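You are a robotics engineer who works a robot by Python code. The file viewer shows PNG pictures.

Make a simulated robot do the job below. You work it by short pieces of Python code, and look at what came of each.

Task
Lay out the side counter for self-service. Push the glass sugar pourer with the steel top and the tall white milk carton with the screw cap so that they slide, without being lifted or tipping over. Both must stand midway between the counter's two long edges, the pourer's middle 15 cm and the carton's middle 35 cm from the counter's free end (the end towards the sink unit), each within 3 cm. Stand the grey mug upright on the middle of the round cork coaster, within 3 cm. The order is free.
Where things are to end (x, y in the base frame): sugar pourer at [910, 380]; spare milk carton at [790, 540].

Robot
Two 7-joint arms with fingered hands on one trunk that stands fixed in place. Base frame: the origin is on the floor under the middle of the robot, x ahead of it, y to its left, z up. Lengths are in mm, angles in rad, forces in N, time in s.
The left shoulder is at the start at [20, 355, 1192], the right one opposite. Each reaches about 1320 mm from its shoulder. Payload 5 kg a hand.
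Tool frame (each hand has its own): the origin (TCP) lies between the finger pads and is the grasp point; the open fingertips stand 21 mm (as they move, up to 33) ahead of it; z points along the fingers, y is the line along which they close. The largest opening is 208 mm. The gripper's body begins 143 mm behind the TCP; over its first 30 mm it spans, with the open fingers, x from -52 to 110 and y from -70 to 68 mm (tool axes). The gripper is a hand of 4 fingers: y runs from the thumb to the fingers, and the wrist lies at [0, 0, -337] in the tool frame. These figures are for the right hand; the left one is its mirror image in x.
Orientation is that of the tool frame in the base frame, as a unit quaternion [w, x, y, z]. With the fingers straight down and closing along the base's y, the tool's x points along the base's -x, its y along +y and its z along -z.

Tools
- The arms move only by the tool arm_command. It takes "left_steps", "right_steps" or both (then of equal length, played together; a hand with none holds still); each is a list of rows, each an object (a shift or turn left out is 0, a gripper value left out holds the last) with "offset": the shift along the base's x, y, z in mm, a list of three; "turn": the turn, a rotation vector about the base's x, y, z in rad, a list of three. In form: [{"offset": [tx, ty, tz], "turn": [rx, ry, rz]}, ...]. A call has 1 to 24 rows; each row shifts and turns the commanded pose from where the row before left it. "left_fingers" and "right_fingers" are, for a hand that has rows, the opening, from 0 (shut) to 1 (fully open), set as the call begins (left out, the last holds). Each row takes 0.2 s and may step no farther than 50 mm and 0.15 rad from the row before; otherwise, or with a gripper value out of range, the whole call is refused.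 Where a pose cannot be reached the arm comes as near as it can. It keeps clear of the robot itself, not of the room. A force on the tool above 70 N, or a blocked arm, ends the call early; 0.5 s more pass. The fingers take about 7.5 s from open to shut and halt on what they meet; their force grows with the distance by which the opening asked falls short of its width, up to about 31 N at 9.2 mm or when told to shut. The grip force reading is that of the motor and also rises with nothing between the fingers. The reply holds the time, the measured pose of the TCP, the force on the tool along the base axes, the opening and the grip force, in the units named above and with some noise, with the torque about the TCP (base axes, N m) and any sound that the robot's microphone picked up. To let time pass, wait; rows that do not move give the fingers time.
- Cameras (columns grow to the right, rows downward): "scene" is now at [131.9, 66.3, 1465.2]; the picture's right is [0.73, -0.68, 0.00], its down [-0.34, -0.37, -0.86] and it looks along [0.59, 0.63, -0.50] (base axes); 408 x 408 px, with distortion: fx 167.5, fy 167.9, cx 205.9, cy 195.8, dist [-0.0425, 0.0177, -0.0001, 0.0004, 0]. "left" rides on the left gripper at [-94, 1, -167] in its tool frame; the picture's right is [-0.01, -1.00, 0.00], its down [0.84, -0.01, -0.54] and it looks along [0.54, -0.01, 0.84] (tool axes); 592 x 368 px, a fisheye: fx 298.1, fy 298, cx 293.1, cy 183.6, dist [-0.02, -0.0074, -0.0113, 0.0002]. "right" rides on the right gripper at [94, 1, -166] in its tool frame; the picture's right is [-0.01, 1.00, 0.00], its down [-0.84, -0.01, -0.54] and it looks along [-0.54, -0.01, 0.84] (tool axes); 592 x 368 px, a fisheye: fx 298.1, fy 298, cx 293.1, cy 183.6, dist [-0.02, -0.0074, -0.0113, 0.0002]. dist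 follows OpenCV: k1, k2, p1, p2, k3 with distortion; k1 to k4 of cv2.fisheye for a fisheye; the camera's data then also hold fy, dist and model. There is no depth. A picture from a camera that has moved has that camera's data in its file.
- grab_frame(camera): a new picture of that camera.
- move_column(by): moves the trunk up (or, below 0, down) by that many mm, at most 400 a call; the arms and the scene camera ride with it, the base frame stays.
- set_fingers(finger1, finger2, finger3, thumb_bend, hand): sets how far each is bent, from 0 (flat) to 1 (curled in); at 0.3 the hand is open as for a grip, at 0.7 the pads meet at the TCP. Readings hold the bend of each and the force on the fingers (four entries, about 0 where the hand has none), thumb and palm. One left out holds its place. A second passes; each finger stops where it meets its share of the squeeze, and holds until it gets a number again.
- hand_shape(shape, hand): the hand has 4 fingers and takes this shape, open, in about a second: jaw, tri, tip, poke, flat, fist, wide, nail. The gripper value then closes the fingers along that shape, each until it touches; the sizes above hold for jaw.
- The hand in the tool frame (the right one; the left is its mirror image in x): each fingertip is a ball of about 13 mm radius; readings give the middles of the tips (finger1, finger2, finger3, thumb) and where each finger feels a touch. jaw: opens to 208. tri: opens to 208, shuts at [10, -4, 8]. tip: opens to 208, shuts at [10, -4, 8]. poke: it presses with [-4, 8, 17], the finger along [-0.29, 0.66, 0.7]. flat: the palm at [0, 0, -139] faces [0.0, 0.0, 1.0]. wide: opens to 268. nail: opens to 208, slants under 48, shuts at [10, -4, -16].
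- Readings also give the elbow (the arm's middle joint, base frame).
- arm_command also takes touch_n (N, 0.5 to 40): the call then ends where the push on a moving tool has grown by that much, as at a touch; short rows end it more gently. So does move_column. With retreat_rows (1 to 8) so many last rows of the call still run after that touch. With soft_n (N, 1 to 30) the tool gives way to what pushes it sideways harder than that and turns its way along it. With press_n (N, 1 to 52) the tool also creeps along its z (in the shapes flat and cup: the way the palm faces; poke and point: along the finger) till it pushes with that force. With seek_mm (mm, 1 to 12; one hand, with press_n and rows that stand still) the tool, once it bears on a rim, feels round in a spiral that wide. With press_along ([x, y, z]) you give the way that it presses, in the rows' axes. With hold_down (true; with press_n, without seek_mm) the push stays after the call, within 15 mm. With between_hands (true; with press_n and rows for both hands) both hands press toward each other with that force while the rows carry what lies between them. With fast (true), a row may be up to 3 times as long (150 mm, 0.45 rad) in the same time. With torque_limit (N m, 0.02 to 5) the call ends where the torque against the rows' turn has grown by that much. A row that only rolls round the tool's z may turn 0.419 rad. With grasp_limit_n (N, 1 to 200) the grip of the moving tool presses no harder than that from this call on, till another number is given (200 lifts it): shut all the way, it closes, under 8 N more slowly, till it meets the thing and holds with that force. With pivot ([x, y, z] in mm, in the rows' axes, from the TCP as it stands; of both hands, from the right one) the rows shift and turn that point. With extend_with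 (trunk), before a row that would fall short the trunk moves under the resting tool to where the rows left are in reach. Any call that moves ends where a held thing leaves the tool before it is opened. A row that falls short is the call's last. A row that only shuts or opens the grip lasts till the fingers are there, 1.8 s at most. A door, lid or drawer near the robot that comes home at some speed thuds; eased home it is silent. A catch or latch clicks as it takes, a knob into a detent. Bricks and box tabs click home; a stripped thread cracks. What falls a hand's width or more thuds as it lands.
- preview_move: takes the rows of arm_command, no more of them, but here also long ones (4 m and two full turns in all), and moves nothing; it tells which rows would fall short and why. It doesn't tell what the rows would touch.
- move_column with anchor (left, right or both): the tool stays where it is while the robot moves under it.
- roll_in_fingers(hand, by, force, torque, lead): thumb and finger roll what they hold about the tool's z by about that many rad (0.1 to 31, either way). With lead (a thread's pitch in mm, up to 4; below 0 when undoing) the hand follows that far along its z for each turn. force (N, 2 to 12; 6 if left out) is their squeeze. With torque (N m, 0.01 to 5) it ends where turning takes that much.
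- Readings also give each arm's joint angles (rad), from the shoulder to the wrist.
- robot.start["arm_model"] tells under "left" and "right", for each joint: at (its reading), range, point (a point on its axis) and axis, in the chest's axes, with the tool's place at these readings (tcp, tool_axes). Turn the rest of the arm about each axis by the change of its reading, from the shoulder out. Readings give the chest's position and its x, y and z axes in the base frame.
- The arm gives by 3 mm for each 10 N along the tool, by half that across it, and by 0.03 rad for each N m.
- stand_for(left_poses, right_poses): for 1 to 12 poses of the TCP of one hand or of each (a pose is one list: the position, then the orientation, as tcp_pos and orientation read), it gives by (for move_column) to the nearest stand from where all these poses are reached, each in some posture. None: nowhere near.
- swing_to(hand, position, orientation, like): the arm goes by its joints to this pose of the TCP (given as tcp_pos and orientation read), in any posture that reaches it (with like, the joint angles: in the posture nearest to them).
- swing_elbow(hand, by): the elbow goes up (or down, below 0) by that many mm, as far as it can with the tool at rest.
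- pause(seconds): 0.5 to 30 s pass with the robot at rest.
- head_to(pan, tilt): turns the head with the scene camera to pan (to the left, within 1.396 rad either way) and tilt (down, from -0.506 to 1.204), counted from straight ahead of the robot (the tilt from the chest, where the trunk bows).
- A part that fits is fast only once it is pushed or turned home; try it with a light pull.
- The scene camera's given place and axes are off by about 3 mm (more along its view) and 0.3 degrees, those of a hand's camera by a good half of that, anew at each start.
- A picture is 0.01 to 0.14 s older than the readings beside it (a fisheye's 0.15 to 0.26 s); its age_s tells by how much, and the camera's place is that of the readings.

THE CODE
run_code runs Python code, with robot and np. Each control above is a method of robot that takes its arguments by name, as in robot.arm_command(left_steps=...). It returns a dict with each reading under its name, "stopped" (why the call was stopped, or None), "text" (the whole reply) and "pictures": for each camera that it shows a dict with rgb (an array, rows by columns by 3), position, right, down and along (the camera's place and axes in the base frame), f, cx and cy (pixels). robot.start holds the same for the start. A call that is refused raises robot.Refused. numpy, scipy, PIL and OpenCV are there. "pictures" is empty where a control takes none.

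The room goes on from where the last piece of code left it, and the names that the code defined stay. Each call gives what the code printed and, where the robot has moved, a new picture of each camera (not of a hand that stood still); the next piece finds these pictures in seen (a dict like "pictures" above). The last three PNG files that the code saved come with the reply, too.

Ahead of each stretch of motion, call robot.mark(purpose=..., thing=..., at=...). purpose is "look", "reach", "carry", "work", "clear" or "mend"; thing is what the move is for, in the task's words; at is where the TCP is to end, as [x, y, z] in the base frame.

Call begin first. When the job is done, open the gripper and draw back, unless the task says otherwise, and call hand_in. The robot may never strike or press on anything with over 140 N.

Request:
begin()

```text
The code runs in /workdir/runs/start0.
t: 0.0
left_tcp_pos: [357.2, 693.8, 1265.7]
left_orientation: [0.001, -0.313, 0.95, 0.0]
left_wrist_force: [-0.3, -0.2, -0.3]
left_ft_torque: [0.0, 0.0, -0.01]
left_opening: 207.9
left_gripper_force: 0.1
left_shape: jaw
left_bend: [0.3, 0.3, 0.3, 0.3]
left_finger forces: [0.0, 0.0, 0.1, 0.0, 0.0, 0.1]
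left_fingertips: [[-29.3, 117.2, 8.0], [29.7, 117.4, 8.1], [29.3, -117.0, 8.1], [-29.4, -116.5, 7.9]]
left_joint angles: [0.496, 2.246, -0.108, 1.908, -0.846, 1.765, -0.737]
left_elbow: [-98.7, 756.0, 1489.0]
right_tcp_pos: [448.0, 128.5, 1285.7]
right_orientation: [0.0, -0.311, 0.95, 0.0]
right_wrist_force: [-0.1, 0.3, 0.2]
right_ft_torque: [0.0, -0.01, -0.01]
right_opening: 208.0
right_gripper_force: 0.0
right_shape: jaw
right_bend: [0.3, 0.3, 0.3, 0.3]
right_finger forces: [0.1, 0.0, 0.1, 0.0, 0.0, 0.1]
right_fingertips: [[28.8, 115.6, 9.0], [-28.6, 115.9, 9.8], [-28.9, -116.5, 8.9], [28.2, -117.7, 8.3]]
right_joint angles: [2.297, 0.026, -1.496, 1.471, -0.852, 1.71, 2.463]
right_elbow: [400.0, -333.6, 1531.9]
trunk travel left (down, up): [-570.0, 51.0]
chest position: [-1.2, 1.0, 1192.5]
chest axes: [[1.0, 0.0, -0.0009], [0.0, 1.0, 0.0], [0.0009, 0.0, 1.0]]
head pan, tilt: [0.824, 0.527]
at 0 s; pictures: scene, right, left
```

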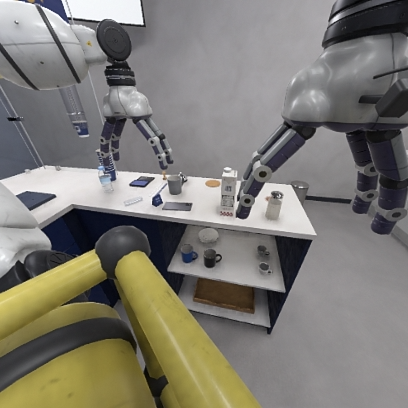

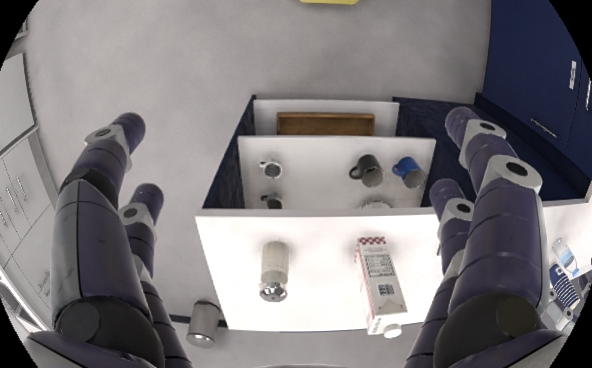

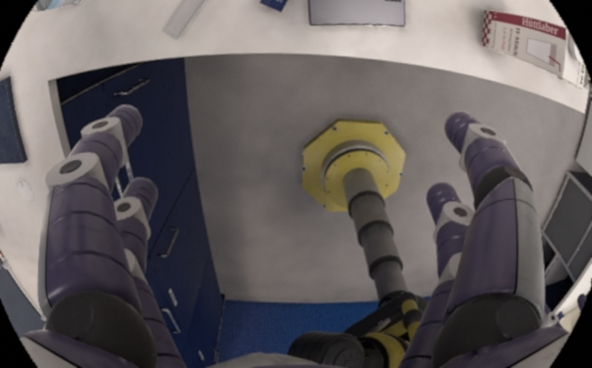

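```python
from PIL import Image
import cv2, json
st=robot.start
print(st.keys())
for k,p in st['pictures'].items():
    print(k,{a:(b if a!='rgb' else b.shape) for a,b in p.items()})
    im=Image.fromarray(p['rgb']); im.resize((im.width*3,im.height*3),Image.LANCZOS).save(f'{k}0.png')
print(st['arm_model'])
```

```text
dict_keys(['stopped', 'text', 't', 'left_tcp_pos', 'left_orientation', 'left_wrist_force', 'left_ft_torque', 'left_opening', 'left_gripper_force', 'left_shape', 'left_bend', 'left_finger forces', 'left_fingertips', 'left_joint angles', 'left_elbow', 'right_tcp_pos', 'right_orientation', 'right_wrist_force', 'right_ft_torque', 'right_opening', 'right_gripper_force', 'right_shape', 'right_bend', 'right_finger forces', 'right_fingertips', 'right_joint angles', 'right_elbow', 'trunk travel left (down, up)', 'chest position', 'chest axes', 'head pan, tilt', 'pictures', 'arm_model'])
scene {'position': array([ 131.9,   66.3, 1465.2]), 'right': array([ 0.7337, -0.6794,  0.    ]), 'down': array([-0.3414, -0.3687, -0.8646]), 'along': array([ 0.5875,  0.6344, -0.5024]), 'f': 167.5, 'cx': 205.9, 'cy': 195.8, 'fy': 167.9, 'dist': array([-0.0425,  0.0177, -0.0001,  0.0004,  0.    ]), 'model': 'radial', 'age_s': 0.034, 'rgb': (408, 408, 3)}
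right {'position': array([ 374.1,   74.4, 1452.3]), 'right': array([-5.816e-01,  8.134e-01, -7.000e-04]), 'down': array([0.6849, 0.4902, 0.5392]), 'along': array([ 0.4389,  0.3131, -0.8422]), 'f': 298.1, 'cx': 293.1, 'cy': 183.6, 'fy': 298.0, 'dist': array([-0.02  , -0.0074, -0.0113,  0.0002]), 'model': 'fisheye', 'age_s': 0.196, 'rgb': (368, 592, 3)}
left {'position': array([ 432.4,  750. , 1431.9]), 'right': array([ 0.6049, -0.7963, -0.002 ]), 'down': array([-0.6704, -0.5105,  0.5385]), 'along': array([-0.4298, -0.3243, -0.8426]), 'f': 298.1, 'cx': 293.1, 'cy': 183.6, 'fy': 298.0, 'dist': array([-0.02  , -0.0074, -0.0113,  0.0002]), 'model': 'fisheye', 'age_s': 0.2, 'rgb': (368, 592, 3)}
{'left': {'at': [0.4962, 2.24659, -0.10838, 1.90712, -0.84631, 1.76523, -0.7374], 'range': [[-1.15192, 2.96706], [-0.40143, 2.56563], [-2.56563, 2.56563], [0.03491, 2.51327], [-2.86234, 2.86234], [-2.00713, 2.00713], [-3.00197, 3.00197]], 'point': [[20.0, 268.6, 0.0], [20.0, 355.3, 0.0], [-25.5, 474.6, 84.1], [-97.7, 755.4, 295.1], [47.8, 754.5, 348.7], [355.3, 692.6, 411.1], [355.4, 692.7, 356.1]], 'axis': [[0.0, -1.0, 0.0], [0.8794, 0.0, 0.476], [0.2978, -0.7802, -0.5501], [0.274, 0.6218, -0.7336], [-0.9615, 0.1935, -0.1951], [0.1971, 0.9804, 0.0012], [-0.0022, -0.0007, 1.0]], 'slides': [False, False, False, False, False, False, False], 'tcp': [356.0, 692.9, 74.0], 'tool_axes': [[-0.805, -0.5932, -0.0022], [-0.5932, 0.8051, -0.0007], [0.0022, 0.0007, -1.0]]}, 'right': {'at': [2.29685, 0.0267, -1.49557, 1.47184, -0.8519, 1.71007, 2.46283], 'range': [[-1.15192, 2.96706], [-0.40143, 2.56563], [-2.56563, 2.56563], [0.03491, 2.51327], [-2.86234, 2.86234], [-2.00713, 2.00713], [-3.00197, 3.00197]], 'point': [[20.0, -268.6, 0.0], [20.0, -355.3, 0.0], [134.3, -359.4, 101.5], [399.8, -331.8,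 341.0], [434.2, -187.6, 386.2], [448.3, 128.9, 430.6], [448.4, 128.9, 375.6]], 'axis': [[0.0, -1.0, 0.0], [0.6639, 0.0, -0.7478], [0.7475, -0.0267, 0.6637], [-0.6635, -0.0751, 0.7444], [0.044, 0.9893, 0.139], [-0.999, 0.0446, -0.0013], [0.0013, 0.0001, -1.0]], 'slides': [False, False, False, False, False, False, False], 'tcp': [448.7, 128.9, 93.5], 'tool_axes': [[-0.8056, -0.5925, -0.0011], [-0.5925, 0.8056, -0.0008], [0.0013, 0.0001, -1.0]]}}
at 0 s; pictures: scene0.png, right0.png, left0.png
```

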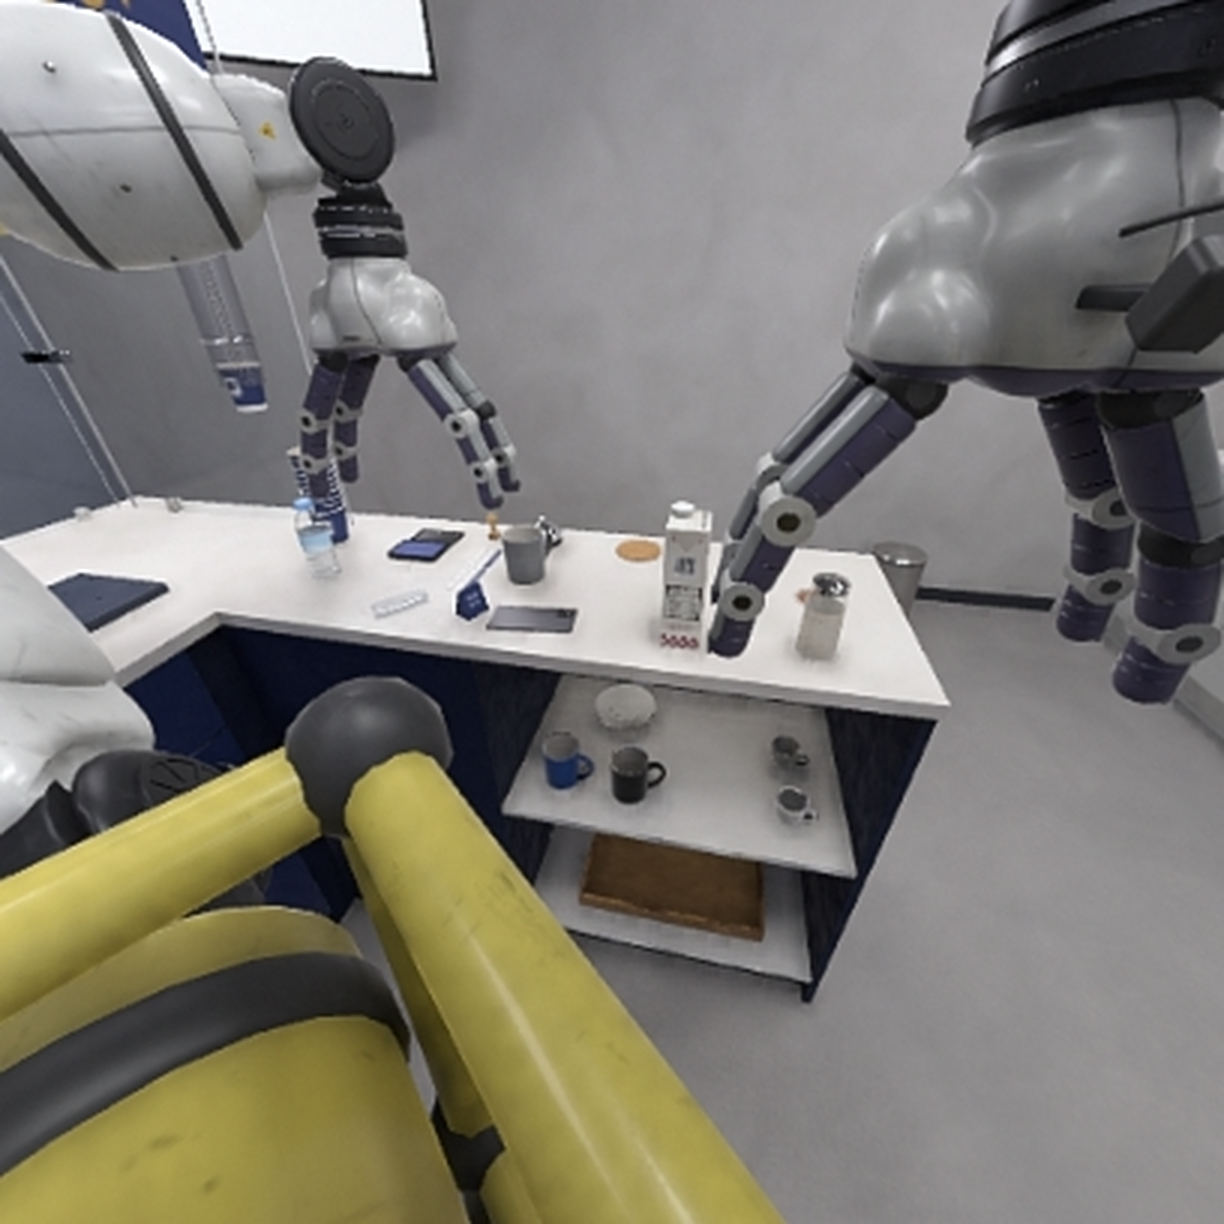

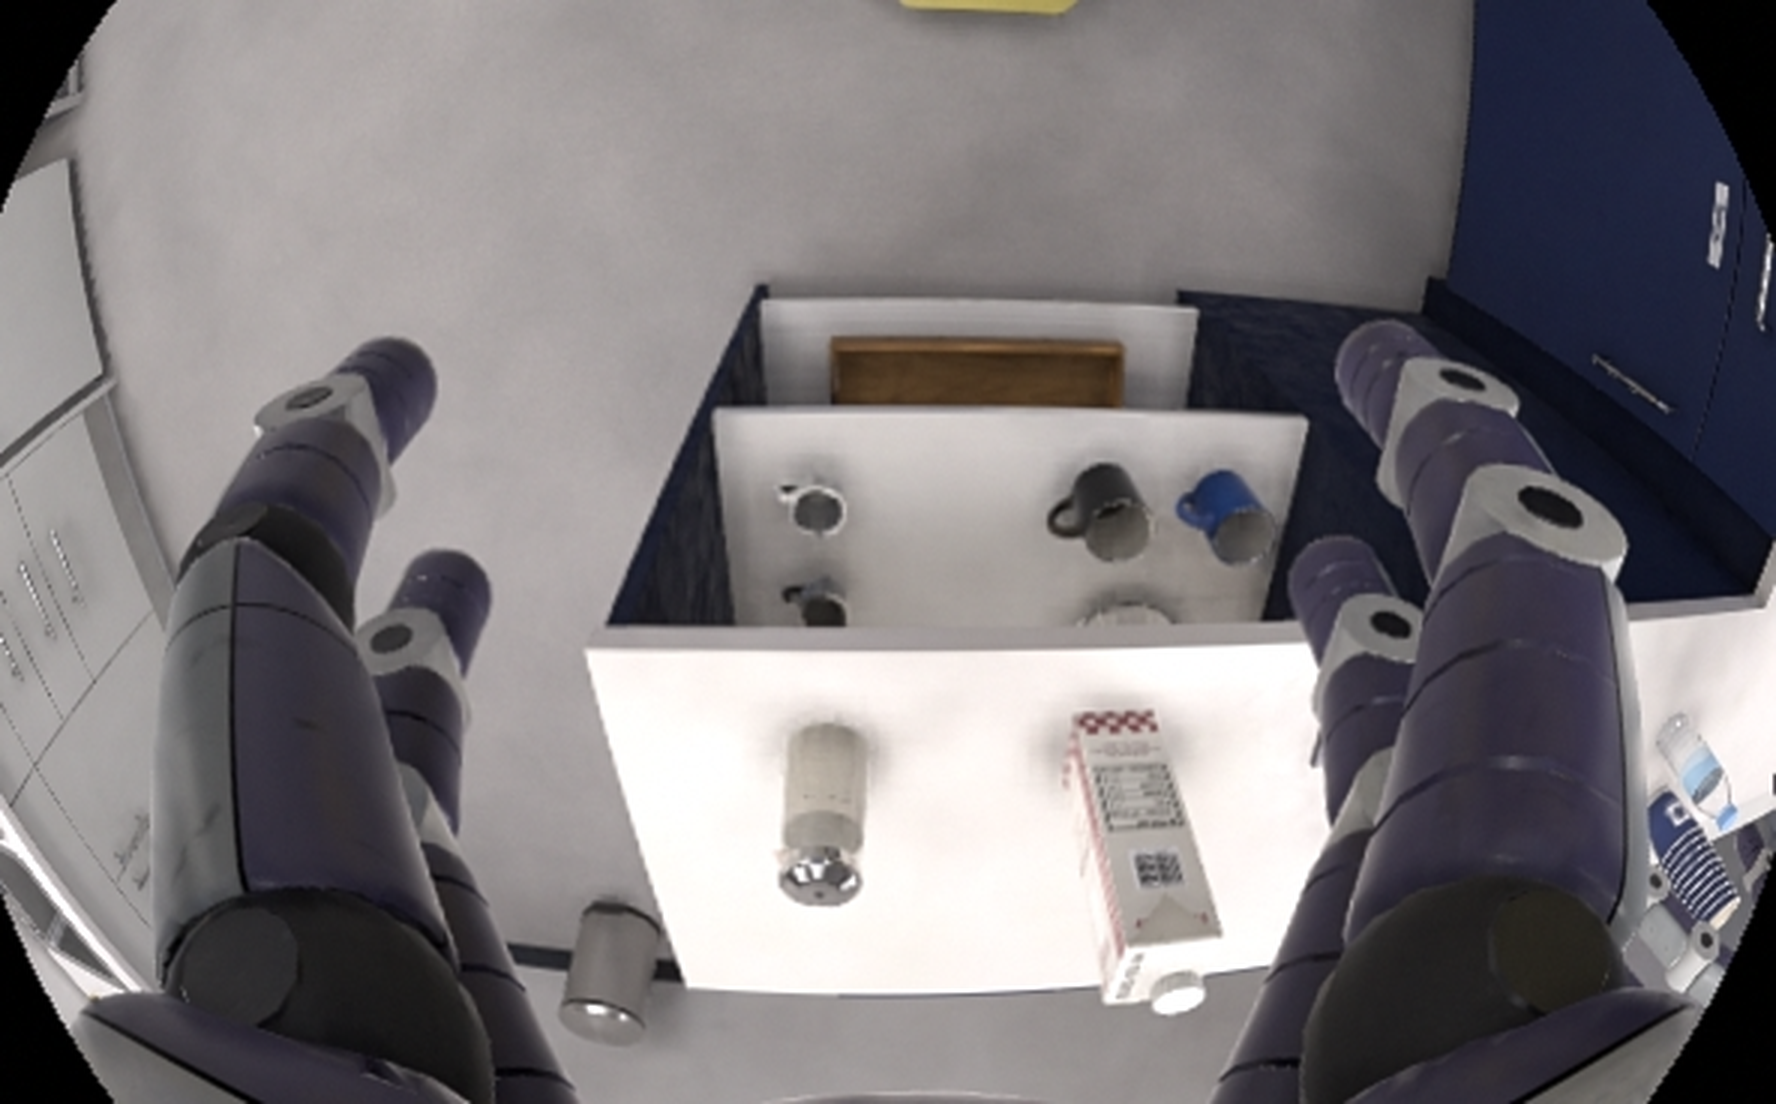

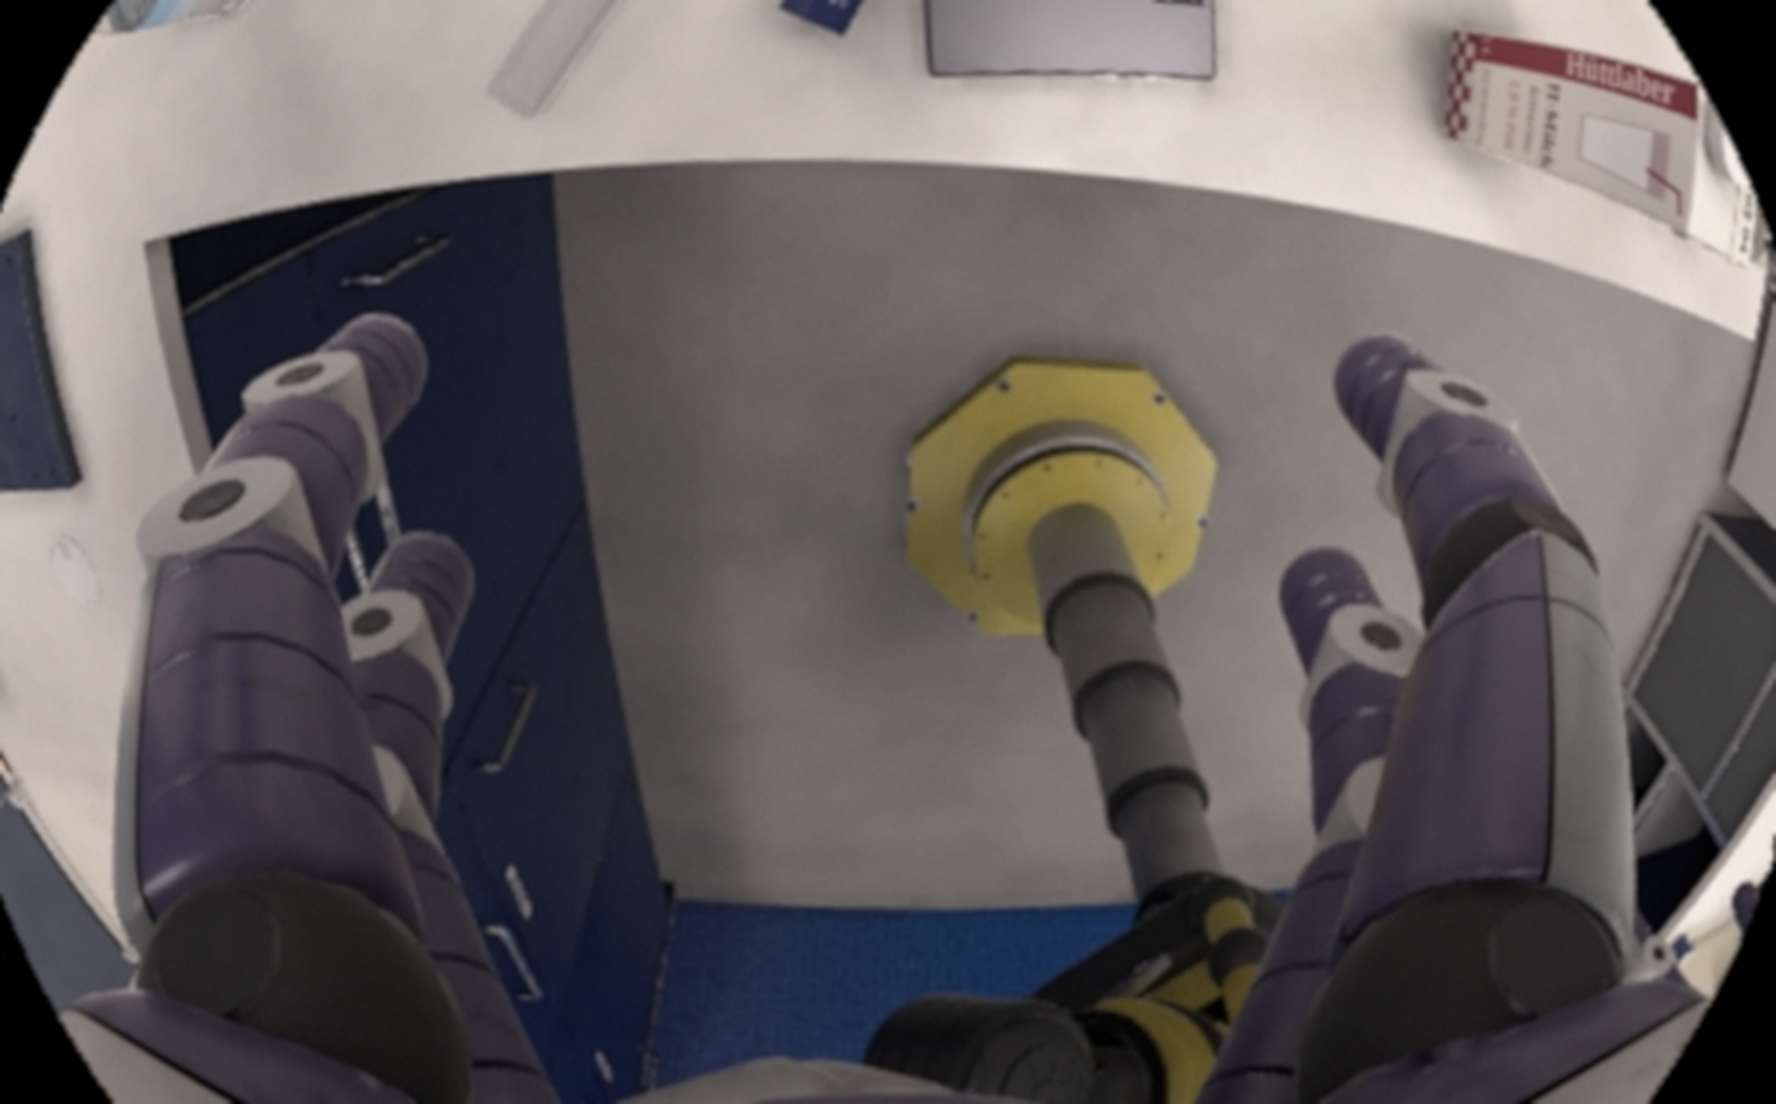

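```python
from scipy.spatial.transform import Rotation as Rot
from PIL import ImageDraw
def KD(p):
    return np.array([[p['f'],0,p['cx']],[0,p['fy'],p['cy']],[0,0,1.]]),np.array(p['dist'],float)
def ray(p,u,v):
    K,D=KD(p); pt=np.array([[[u,v]]],float)
    if p['model']=='fisheye': n=cv2.fisheye.undistortPoints(pt,K,D.reshape(4,1))[0,0]
    else: n=cv2.undistortPointsIter(pt,K,D,None,None,(cv2.TERM_CRITERIA_COUNT|cv2.TERM_CRITERIA_EPS,100,1e-9))[0,0]
    d=n[0]*np.array(p['right'])+n[1]*np.array(p['down'])+np.array(p['along'])
    return np.array(p['position'],float),d/np.linalg.norm(d)
def proj(p,X):
    X=np.atleast_2d(np.array(X,float))-p['position']
    c=np.stack([X@p['right'],X@p['down'],X@p['along']],1)
    K,D=KD(p)
    if p['model']=='fisheye':
        r=np.hypot(c[:,0],c[:,1]); th=np.arctan2(r,c[:,2])
        td=th*(1+D[0]*th**2+D[1]*th**4+D[2]*th**6+D[3]*th**8)
        return np.stack([K[0,0]*td*c[:,0]/r+K[0,2],K[1,1]*td*c[:,1]/r+K[1,2]],1)
    return cv2.projectPoints(c,np.zeros(3),np.zeros(3),K,D)[0][:,0]
def onz(p,u,v,z):
    o,d=ray(p,u,v); return o+d*(z-o[2])/d[2]
def tri(*obs):
    A=np.zeros((3,3));b=np.zeros(3);rs=[ray(*o) for o in obs]
    for o,d in rs:
        M=np.eye(3)-np.outer(d,d);A+=M;b+=M@o
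    X=np.linalg.solve(A,b)
    return X,[round(float(np.linalg.norm(np.cross(X-o,d))),1) for o,d in rs]
def s3(u,v,k=3): return ((u+.5)/k-.5,(v+.5)/k-.5)
def grab(cam,n=6):
    ps=[]
    for i in range(n):
        r=robot.grab_frame(camera=cam); ps.append(r['pictures'][cam])
    p=dict(ps[-1]); p['rgb']=np.mean([q['rgb'] for q in ps],0).round().astype(np.uint8)
    p['position']=np.mean([q['position'] for q in ps],0)
    return p
def crop(p,box,k,name,pts=None,lines=None,gamma=1.0):
    x0,y0,x1,y1=box
    a=p['rgb'][y0:y1,x0:x1]
    if gamma!=1: a=(255*(a/255.)**gamma).astype(np.uint8)
    im=Image.fromarray(a).resize(((x1-x0)*k,(y1-y0)*k),Image.BICUBIC)
    d=ImageDraw.Draw(im)
    f=lambda u,v:((u-x0+.5)*k-.5,(v-y0+.5)*k-.5)
    step=10 if k>=5 else 20
    for x in range((x0//step+1)*step,x1,step):
        X,_=f(x,0); d.line([(X,0),(X,6)],fill=(255,0,0)); d.text((X-8,7),str(x),fill=(255,0,0))
    for y in range((y0//step+1)*step,y1,step):
        _,Y=f(0,y); d.line([(0,Y),(6,Y)],fill=(255,0,0)); d.text((8,Y-5),str(y),fill=(255,0,0))
    if pts is not None:
        for u,v in proj(p,pts):
            X,Y=f(u,v); d.ellipse([X-2,Y-2,X+2,Y+2],fill=(0,200,0))
    if lines:
        for L in lines:
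            d.line([f(u,v) for u,v in proj(p,L)],fill=(0,200,0))
    im.save(name)
np.set_printoptions(precision=1,suppress=True)
S0=grab('scene');R0=grab('right');L0=grab('left')
print('near corner',tri((S0,*s3(950,705)),(R0,*s3(586,648))))
print('far corner',tri((S0,*s3(874,555)),(R0,*s3(686,987))))
print('inner corner',tri((S0,*s3(217,612)),(L0,*s3(144,243))), tri((S0,*s3(217,612)),(R0,*s3(1762,607))))
crop(S0,(140,150,330,250),8,'a.png')
crop(R0,(180,195,440,355),6,'b.png',gamma=2)
```

```text
near corner (array([ 785.8,  126. , 1003. ]), [0.7, 0.7])
far corner (array([1143.8,  384.1, 1008.8]), [0.9, 0.9])
inner corner (array([ 105. , 1109. ,  983.7]), [2.8, 2.8]) (array([ 107.6, 1070.4,  998.3]), [0.7, 0.7])
at 0 s; pictures: a.png, b.png
```

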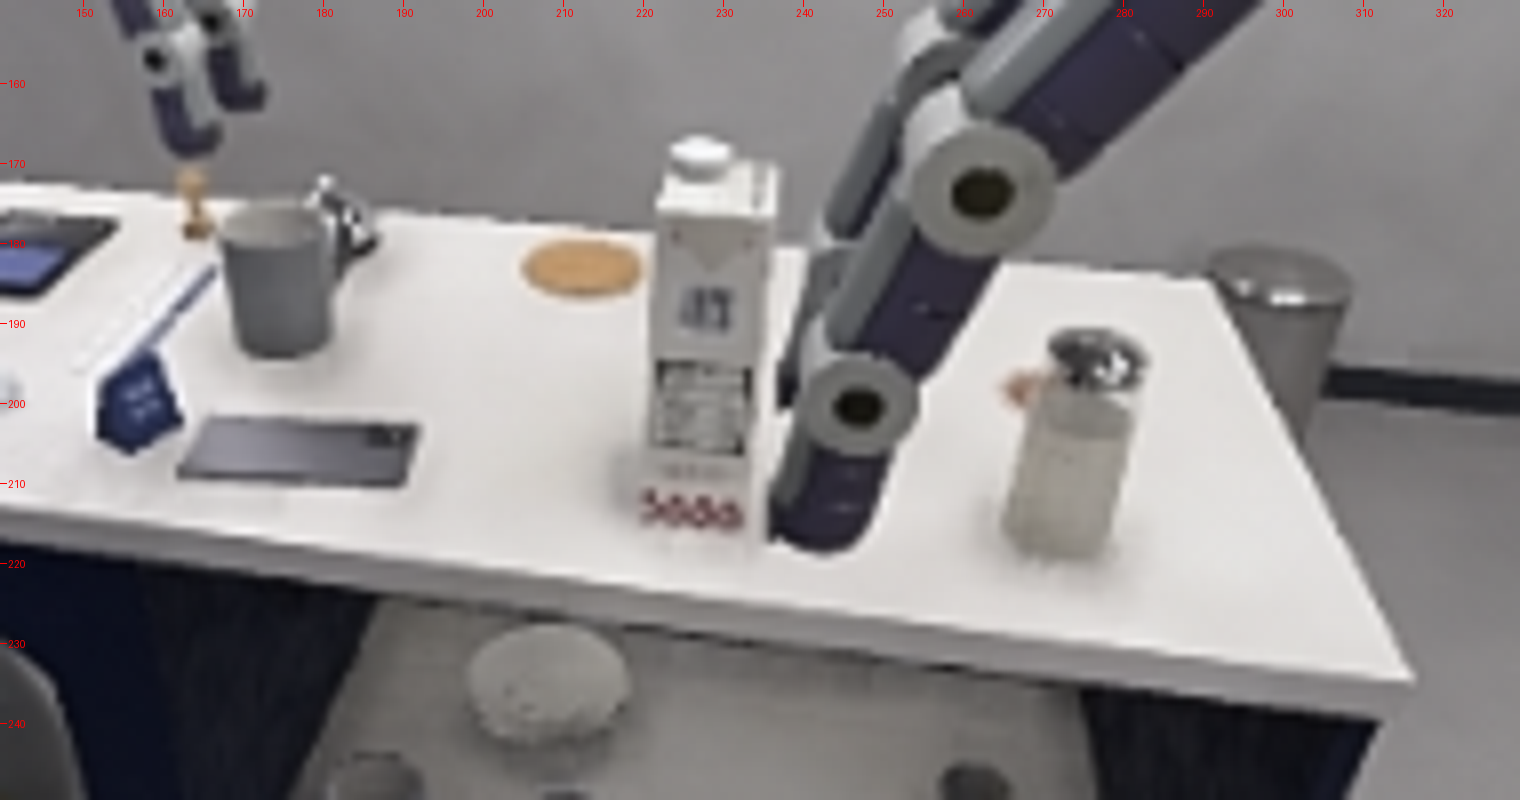

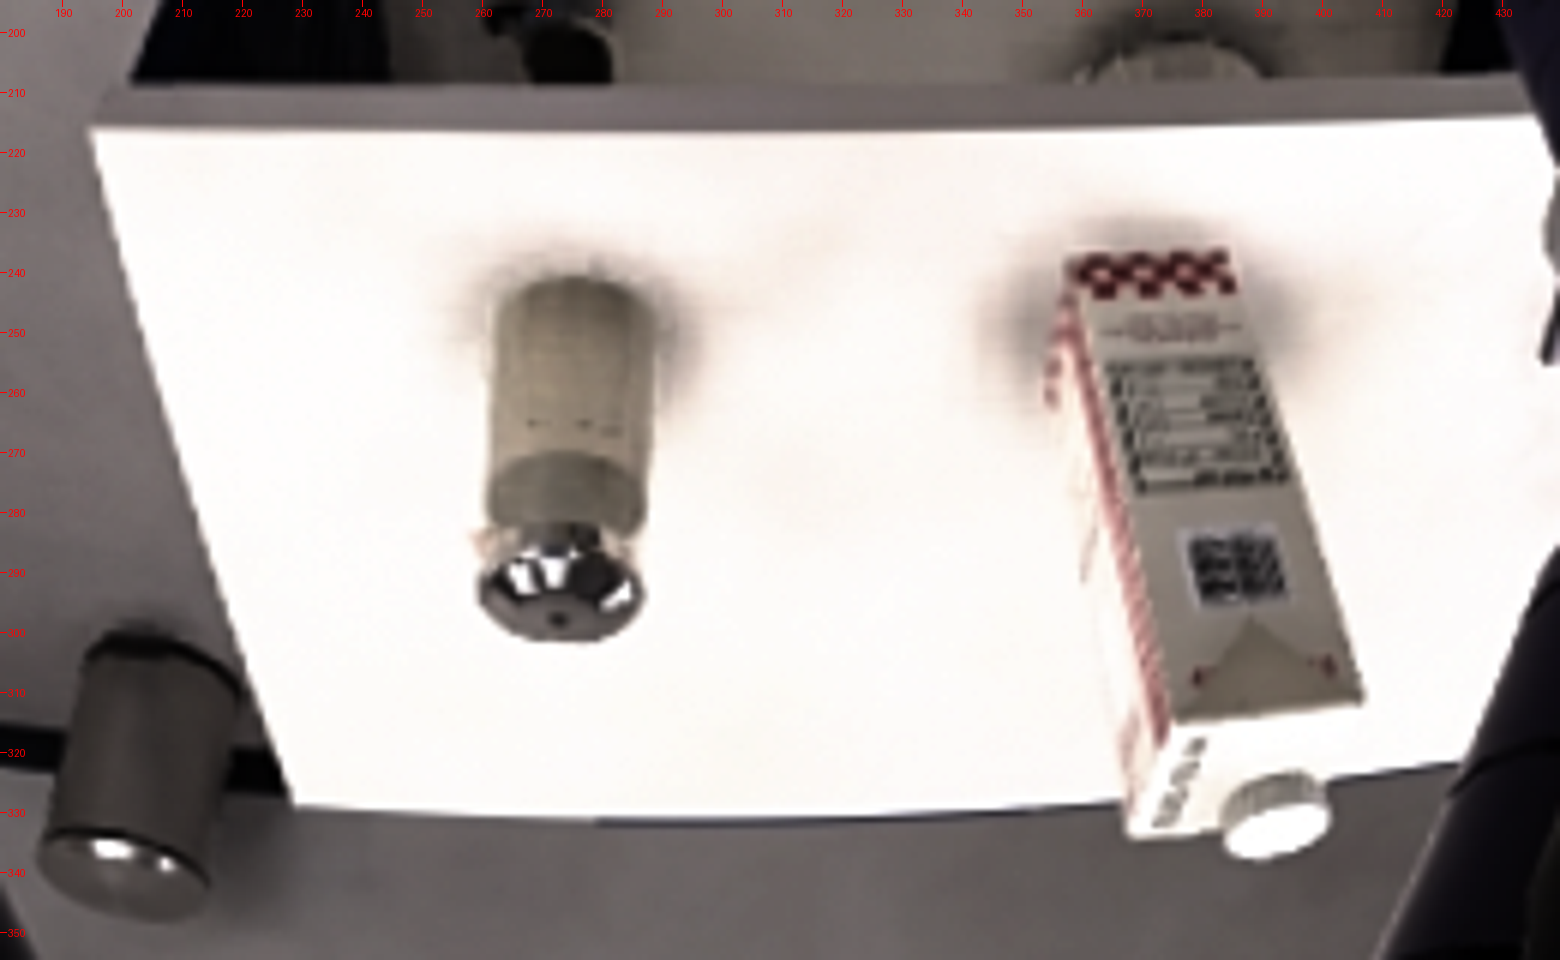

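```python
Z=1003
for n,p,u,v in [('spot',S0,267,198),('spotR',R0,258.5,284),('spotR2',R0,285,286),('coaster',S0,212.3,183),('coasterL',S0,204.7,183),('coasterR',S0,219.8,183.2),('coasterN',S0,212.3,186.7),('coasterF',S0,212.3,179.4),
 ('mugfront',S0,174.5,194.3),('pourer front R',R0,275.5,240.7),('pourer front S',S0,271.5,219.5),
 ('carton c1',R0,357.5,237),('carton c2',R0,384.5,236.3),('carton c3',R0,353.5,262.5),('cartonS1',S0,232.4,216.3),('cartonS2',S0,219.5,215),
 ('nearR',R0,194.3,215.7),('nearS',S0,316.5,234.5),('farR',R0,228.5,328.7),('farS',S0,291,184.7),('e1',R0,430,213.7),('e2',R0,420,321.5),('e3',S0,140,212.2),('e4',S0,145,172.6),
 ('bell',S0,183,181),('stamp',S0,164,179),('phone1',S0,161.7,209.3),('phone2',S0,190.3,210.5),('phone3',S0,192,202.7),('sign',S0,156,206),('bottle',S0,108,191),('cups',S0,112,180)]:
    print(n,onz(p,u,v,Z))
print('carton top corners',tri((S0,236.2,176.8),(R0,374.5,315.3)),tri((S0,221.6,176),(R0,407,311.5)),tri((S0,236.8,170.3),(R0,367.5,334.3)))
print('cap',tri((S0,227,168.5),(R0,392.3,332.5)))
print('pourer top',tri((S0,277.3,192),(R0,272.7,297.7)))
print('carton L', [onz(L0,*s3(u,v),Z) for u,v in [(1446,135),(1452,32),(930,76),(1214,78),(560,172),(1300,200),(1700,315),(144,243)]])
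print(tri((L0,*s3(1446,135)),(R0,384.5,236.3)),tri((L0,*s3(1684,232)),(R0,407,311.5)))
crop(S0,(90,140,230,220),10,'a.png')
```

```text
spot [ 898.3  408.6 1003. ]
spotR [ 892.   341.3 1003. ]
spotR2 [ 859.8  397.1 1003. ]
coaster [ 811.3  740.4 1003. ]
coasterL [ 776.  773. 1003.]
coasterR [ 844.   706.2 1003. ]
coasterN [ 775.2  703.9 1003. ]
coasterF [ 849.6  779.1 1003. ]
mugfront [ 555.   781.4 1003. ]
pourer front R [ 743.9  293.6 1003. ]
pourer front S [ 744.1  298.6 1003. ]
carton c1 [ 637.7  427.7 1003. ]
carton c2 [ 603.4  476.7 1003. ]
carton c3 [ 701.2  475.9 1003. ]
cartonS1 [ 635.   432.4 1003. ]
cartonS2 [ 599.2  479.  1003. ]
nearR [ 786.8  124.1 1003. ]
nearS [ 787.4  126.6 1003. ]
farR [1152.8  387.6 1003. ]
farS [1157.3  389.  1003. ]
e1 [ 502.4  517.8 1003. ]
e2 [ 799.   878.8 1003. ]
e3 [ 339.   748.7 1003. ]
e4 [ 575.1 1196.2 1003. ]
bell [ 692.9  890.6 1003. ]
stamp [ 618.6 1002.6 1003. ]
phone1 [ 427.3  700.1 1003. ]
phone2 [ 523.   598.3 1003. ]
phone3 [ 572.3  646.8 1003. ]
sign [ 420.9  745.  1003. ]
bottle [ 289.4 1080.6 1003. ]
cups [ 355.7 1227.6 1003. ]
carton top corners (array([ 648.2,  441.5, 1188.9]), [1.6, 1.6]) (array([ 612. ,  489.1, 1188.5]), [0.9, 0.9]) (array([ 703. ,  481.6, 1190.5]), [1.7, 1.7])
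cap (array([ 662.7,  504.6, 1202.6]), [1.9, 1.9])
pourer top (array([ 772.5,  312.9, 1125. ]), [0.8, 0.8])
carton L [array([ 608.8,  504.1, 1003. ]), array([ 656.2,  541.8, 1003. ]), array([ 434.7,  724.1, 1003. ]), array([ 526.4,  620.9, 1003. ]), array([ 294.8,  844.3, 1003. ]), array([ 513.6,  543.4, 1003. ]), array([ 728.7,  240.3, 1003. ]), array([ 116. , 1095.9, 1003. ])]
(array([614.7, 493.9, 984.4]), [1.6, 1.6]) (array([ 614.8,  494.1, 1183.9]), [0.4, 0.4])
at 0 s; pictures: a.png
```

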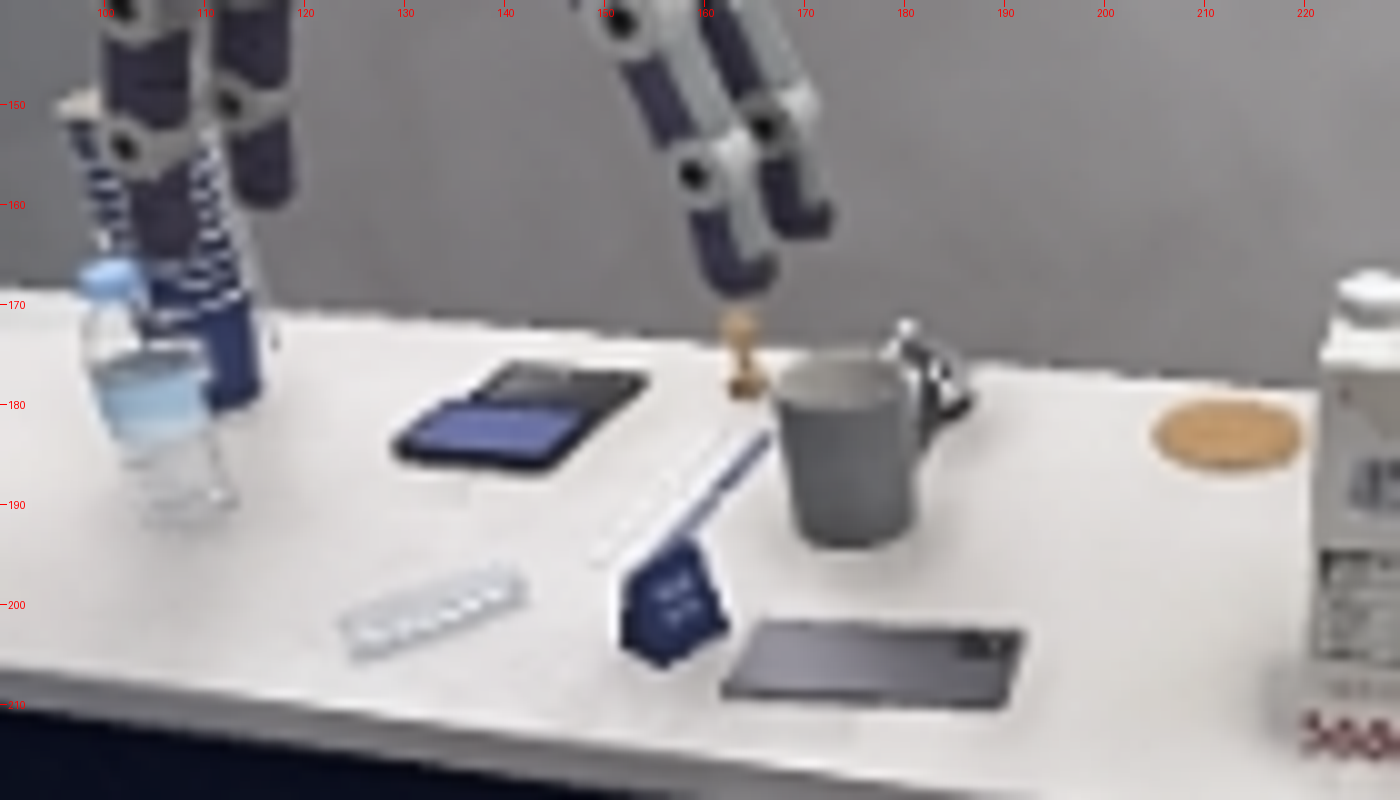

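```python
def q2R(q): return Rot.from_quat([q[1],q[2],q[3],q[0]])
def R2q(R): x,y,z,w=R.as_quat(); return [w,x,y,z]
cur=dict(robot.start)
def pose(h): return np.array(cur[h+'_tcp_pos'],float),q2R(cur[h+'_orientation'])
def ori(az,tilt=0,side=0):
    # tool -x points along azimuth az; fingers lean forward by tilt
    a=np.radians(az); f=np.array([np.cos(a),np.sin(a),0]); t=np.array([-np.sin(a),np.cos(a),0])
    R=Rot.from_matrix(np.stack([-f,t,[0,0,-1]],1))
    return Rot.from_rotvec(f*np.radians(side))*Rot.from_rotvec(-t*np.radians(tilt))*R
def longrows(h,wps):
    p,R=pose(h); rows=[]
    for P,Q in wps:
        rows.append({'offset':list(map(float,np.array(P)-p)),'turn':list(map(float,(Q*R.inv()).as_rotvec()))}); p=np.array(P,float);R=Q
    return rows
def prev(h,wps):
    r=robot.preview_move(**{h+'_steps':longrows(h,wps)}); print(r['text'])
print(ori(36,20).as_matrix().round(2).tolist())
prev('left',[((591,842,1200),ori(36)),((591,842,1045),ori(36)),((591,842,1100),ori(36)),((830,759,1100),ori(36)),((830,759,1050),ori(36)),((830,759,1150),ori(36)),((600,850,1230),ori(36))])
for tl in (20,24,28,32):
    print(tl); prev('right',[((590,440,1020),ori(35,tl)),((727,495,1020),ori(35,tl))])
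```

```text
[[-0.76, -0.59, 0.28], [-0.55, 0.81, 0.2], [-0.34, 0.0, -0.94]]
every row is in reach
left fingertips at the last pose, as now bent (base frame): [[554.0, 961.0, 1222.0], [507.0, 927.0, 1223.0], [644.0, 737.0, 1222.0], [691.0, 771.0, 1222.0]]
20
right hand would fall short: row 1, 2 (row 1: the arm would meet the robot's body; short by 193.0 mm and 0.157 rad; no clear posture reaches the last pose from here; with extend_with the robot looks for a place from which the rows are in reach)
right fingertips at the last pose, as now bent (base frame): [[642.0, 576.0, 1001.0], [686.0, 608.0, 1021.0], [820.0, 418.0, 1021.0], [775.0, 386.0, 1002.0]]
24
right hand would fall short: row 1, 2 (row 1: the arm would meet the robot's body; short by 157.0 mm and 0.157 rad; no clear posture reaches the last pose from here; with extend_with the robot looks for a place from which the rows are in reach)
right fingertips at the last pose, as now bent (base frame): [[643.0, 577.0, 1000.0], [686.0, 608.0, 1023.0], [819.0, 418.0, 1024.0], [776.0, 386.0, 1001.0]]
28
right hand would fall short: row 1, 2 (row 1: the arm would meet the robot's body; short by 142.0 mm and 0.157 rad; no clear posture reaches the last pose from here; it does with the tool turned by [0.489, -0.122, 0.175] rad about the base axes; with extend_with the robot looks for a place from which the rows are in reach)
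right fingertips at the last pose, as now bent (base frame): [[644.0, 578.0, 998.0], [686.0, 607.0, 1025.0], [819.0, 418.0, 1026.0], [777.0, 387.0, 999.0]]
32
right hand would fall short: row 1, 2 (row 1: the arm would meet the robot's body; short by 120.0 mm and 0.157 rad; no clear posture reaches the last pose from here; it does with the tool turned by [0.471, -0.122, 0.192] rad about the base axes; with extend_with the robot looks for a place from which the rows are in reach)
right fingertips at the last pose, as now bent (base frame): [[645.0, 579.0, 997.0], [685.0, 607.0, 1027.0], [819.0, 417.0, 1028.0], [779.0, 388.0, 998.0]]
at 0 s; pictures: scene
```

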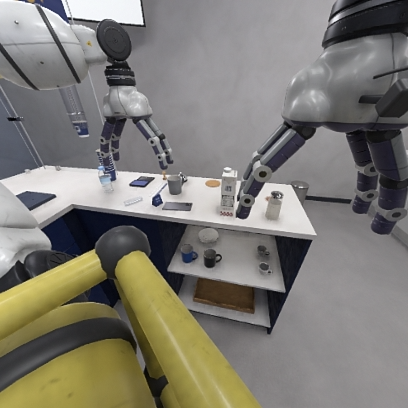

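```python
flip=Rot.from_rotvec([0,0,np.pi])
for tl in (10,15,20):
    print('R pourer',tl); prev('right',[((690,270,1100),ori(27,tl)),((700,275,1012),ori(27,tl)),((850,350,1012),ori(27,tl))])
for tl in (15,30,40):
    print('L carton cam fwd',tl); prev('left',[((600,700,1250),ori(36)),((570,430,1250),ori(35,tl)),((580,440,1020),ori(35,tl)),((727,495,1020),ori(35,tl))])
for sgn in (1,-1):
    print('L carton flipped',sgn); prev('left',[((830,759,1200),ori(36)),((650,700,1250),ori(36+sgn*90)),((570,430,1250),ori(35,15)*flip),((580,440,1020),ori(35,15)*flip),((727,495,1020),ori(35,15)*flip)])
```

```text
R pourer 10
right hand would fall short: row 3 (row 3: the arm would meet the robot's body; short by 158.0 mm and 0.0 rad; no clear posture reaches the last pose from here; it does with the tool turned by [0.489, -0.157, 0.07] rad about the base axes; with extend_with the robot looks for a place from which the rows are in reach)
right fingertips at the last pose, as now bent (base frame): [[774.0, 441.0, 998.0], [825.0, 467.0, 1008.0], [931.0, 261.0, 1008.0], [880.0, 234.0, 999.0]]
R pourer 15
right hand would fall short: row 3 (row 3: the arm would meet the robot's body; short by 146.0 mm and 0.0 rad; no clear posture reaches the last pose from here; it does with the tool turned by [0.489, -0.175, 0.105] rad about the base axes; with extend_with the robot looks for a place from which the rows are in reach)
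right fingertips at the last pose, as now bent (base frame): [[775.0, 442.0, 996.0], [825.0, 467.0, 1011.0], [931.0, 261.0, 1011.0], [881.0, 234.0, 997.0]]
R pourer 20
right hand would fall short: row 3 (row 3: the arm would meet the robot's body; short by 114.0 mm and 0.0 rad; no clear posture reaches the last pose from here; it does with the tool turned by [0.471, -0.175, 0.122] rad about the base axes; with extend_with the robot looks for a place from which the rows are in reach)
right fingertips at the last pose, as now bent (base frame): [[777.0, 443.0, 993.0], [825.0, 467.0, 1013.0], [931.0, 261.0, 1013.0], [882.0, 235.0, 994.0]]
L carton cam fwd 15
every row is in reach
left fingertips at the last pose, as now bent (base frame): [[684.0, 607.0, 1020.0], [638.0, 575.0, 1005.0], [772.0, 383.0, 1005.0], [818.0, 415.0, 1020.0]]
L carton cam fwd 30
every row is in reach
left fingertips at the last pose, as now bent (base frame): [[683.0, 607.0, 1028.0], [642.0, 578.0, 999.0], [776.0, 386.0, 999.0], [817.0, 415.0, 1028.0]]
L carton cam fwd 40
every row is in reach
left fingertips at the last pose, as now bent (base frame): [[682.0, 606.0, 1033.0], [645.0, 580.0, 996.0], [779.0, 388.0, 996.0], [816.0, 414.0, 1033.0]]
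L carton flipped 1
left hand would fall short: row 4 (row 4: joint 2, 7 at its end (1 is at the shoulder); short by 13.0 mm and 0.017 rad; another posture of the arm reaches the last pose; with extend_with the robot looks for a place from which the rows are in reach)
left fingertips at the last pose, as now bent (base frame): [[772.0, 383.0, 1005.0], [818.0, 415.0, 1020.0], [684.0, 607.0, 1020.0], [638.0, 575.0, 1005.0]]
L carton flipped -1
left hand would fall short: row 3, 4, 5 (row 3: joint 6, 7 at its end (1 is at the shoulder); short by 20.0 mm and 0.122 rad; another posture of the arm reaches the last pose; with extend_with the robot looks for a place from which the rows are in reach)
left fingertips at the last pose, as now bent (base frame): [[772.0, 383.0, 1005.0], [818.0, 415.0, 1020.0], [684.0, 607.0, 1020.0], [638.0, 575.0, 1005.0]]
at 0 s; pictures: scene
```

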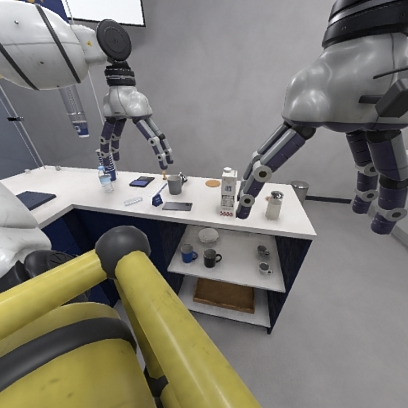

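```python
def PP(p,R): return list(map(float,p))+list(map(float,R2q(R)))
for tl in (10,20,30,45):
    r=robot.stand_for(right_poses=[PP((700,275,1012),ori(27,tl)),PP((850,350,1012),ori(27,tl))]); print('pourer',tl,r['text'])
    r=robot.stand_for(right_poses=[PP((590,440,1012),ori(35,tl)),PP((727,495,1012),ori(35,tl))]); print('carton',tl,r['text'])
for tl in (15,30,45):
    print('L pourer',tl); prev('left',[((640,440,1100),ori(35,tl)),((690,270,1050),ori(27,tl)),((700,275,1012),ori(27,tl)),((850,350,1012),ori(27,tl))])
for tl in (30,45,55):
    print('R pourer',tl); prev('right',[((690,270,1100),ori(27,tl)),((700,275,1012),ori(27,tl)),((850,350,1012),ori(27,tl))])
```

```text
pourer 10 by: None
carton 10 by: None
pourer 20 by: None
carton 20 by: None
pourer 30 by: None
carton 30 by: None
pourer 45 by: 0.0
carton 45 by: None
L pourer 15
every row is in reach
left fingertips at the last pose, as now bent (base frame): [[823.0, 467.0, 1012.0], [773.0, 442.0, 997.0], [879.0, 233.0, 997.0], [929.0, 258.0, 1012.0]]
L pourer 30
every row is in reach
left fingertips at the last pose, as now bent (base frame): [[822.0, 467.0, 1020.0], [777.0, 444.0, 991.0], [883.0, 235.0, 991.0], [928.0, 258.0, 1020.0]]
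L pourer 45
left hand would fall short: row 2, 3, 4 (row 2: the arm would meet the other arm; short by 151.0 mm and 0.122 rad; another posture of the arm reaches the last pose; with extend_with the robot looks for a place from which the rows are in reach)
left fingertips at the last pose, as now bent (base frame): [[819.0, 465.0, 1027.0], [783.0, 447.0, 986.0], [889.0, 238.0, 986.0], [926.0, 257.0, 1027.0]]
R pourer 30
right hand would fall short: row 3 (row 3: the arm would meet the robot's body; short by 42.0 mm and 0.0 rad; no clear posture reaches the last pose from here; it does with the tool turned by [0.227, -0.087, 0.087] rad about the base axes; with extend_with the robot looks for a place from which the rows are in reach)
right fingertips at the last pose, as now bent (base frame): [[780.0, 444.0, 989.0], [825.0, 467.0, 1018.0], [930.0, 261.0, 1019.0], [886.0, 237.0, 991.0]]
R pourer 45
every row is in reach
right fingertips at the last pose, as now bent (base frame): [[786.0, 447.0, 985.0], [822.0, 466.0, 1026.0], [928.0, 259.0, 1026.0], [891.0, 239.0, 986.0]]
R pourer 55
every row is in reach
right fingertips at the last pose, as now bent (base frame): [[790.0, 449.0, 983.0], [820.0, 465.0, 1030.0], [925.0, 258.0, 1031.0], [895.0, 242.0, 984.0]]
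at 0 s; pictures: scene
```

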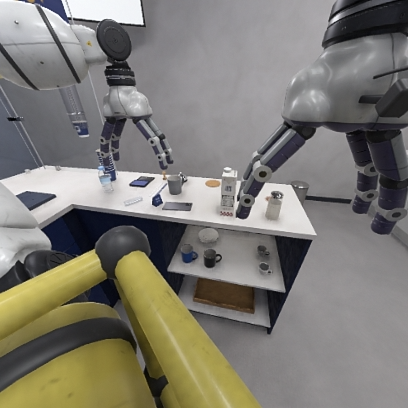

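```python
from scipy.spatial.transform import Slerp
from scipy.ndimage import gaussian_filter1d
def mkrows(h,wps,vmax=40,wmax=0.12,blend=0,n=None,start=None):
    p,R=start if start is not None else pose(h)
    Ps=np.array([p]+[np.array(w[0],float) for w in wps]); Rs=Rot.concatenate([R]+[w[1] for w in wps])
    c=[max(np.linalg.norm(Ps[i+1]-Ps[i])/vmax,(Rs[i+1]*Rs[i].inv()).magnitude()/wmax,1e-3) for i in range(len(wps))]
    s=np.r_[0,np.cumsum(c)]
    if n is None: n=int(np.ceil(s[-1]+1.5))
    n=min(max(n,2),24)
    w=np.ones(n)
    if n>=5: w[[0,-1]]=.45; w[[1,-2]]=.8
    u=np.cumsum(w)/w.sum()*s[-1]; u[-1]=s[-1]; u=np.r_[0,u]
    f=lambda x:np.stack([np.interp(x,s,Ps[:,k]) for k in range(3)],-1)
    if blend:
        P=np.array([f(x+np.linspace(-1,1,21)*min(blend/vmax,x,s[-1]-x)).mean(0) for x in u])
    else: P=f(u)
    Q=Slerp(s,Rs)(u)
    return [{'offset':list(map(float,P[i+1]-P[i])),'turn':list(map(float,(Q[i+1]*Q[i].inv()).as_rotvec()))} for i in range(n)],P,Q
def show(r,h='left'):
    print('t',r['t'],'stopped',r['stopped'])
    for k in ('tcp_pos','orientation','wrist_force','ft_torque','opening','gripper_force','finger forces','fingertips','elbow','joint angles'): print(' ',k,r.get(h+'_'+k))
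    for l in r['text'].split('\n'):
        if not l.startswith(('left_','right_','t:','chest axes','head','trunk')): print(' ',l)
def go(h,wps,fingers=None,vmax=40,wmax=.12,blend=0,n=None,start=None,**kw):
    rows,P,Q=mkrows(h,wps,vmax,wmax,blend,n,start)
    a={h+'_steps':rows}; 
    if fingers is not None: a[h+'_fingers']=fingers
    r=robot.arm_command(**a,**kw); cur.update(r); show(r,h); return r
robot.mark(purpose='reach',thing='grey mug',at=[591,842,1170])
r=go('left',[((591,842,1170),ori(36))],fingers=0.66,vmax=32)
L1=grab('left');S1=grab('scene')
crop(L1,(0,0,592,368),3,'a.png')
```

```text
t 2.7 stopped None
  tcp_pos [590.6, 840.4, 1168.7]
  orientation [-0.005, -0.307, 0.952, -0.001]
  wrist_force [0.3, -0.5, -0.7]
  ft_torque [0.04, 0.03, 0.03]
  opening 133.8
  gripper_force 0.0
  finger forces [0.0, 0.0, 0.1, 0.0, 0.0, 0.1]
  fingertips [[-29.2, 81.3, 9.3], [28.8, 81.6, 9.6], [28.1, -81.1, 8.9], [-28.2, -81.1, 7.5]]
  elbow [127.0, 763.6, 1479.7]
  joint angles [-0.241, 2.204, 0.141, 1.339, -0.939, 1.59, -1.051]
  left joints allow a turn about the tool's z of: [2.094, -4.363]
  chest position: [-0.1, -0.1, 1192.1]
at 3 s; pictures: scene, left, a.png
```

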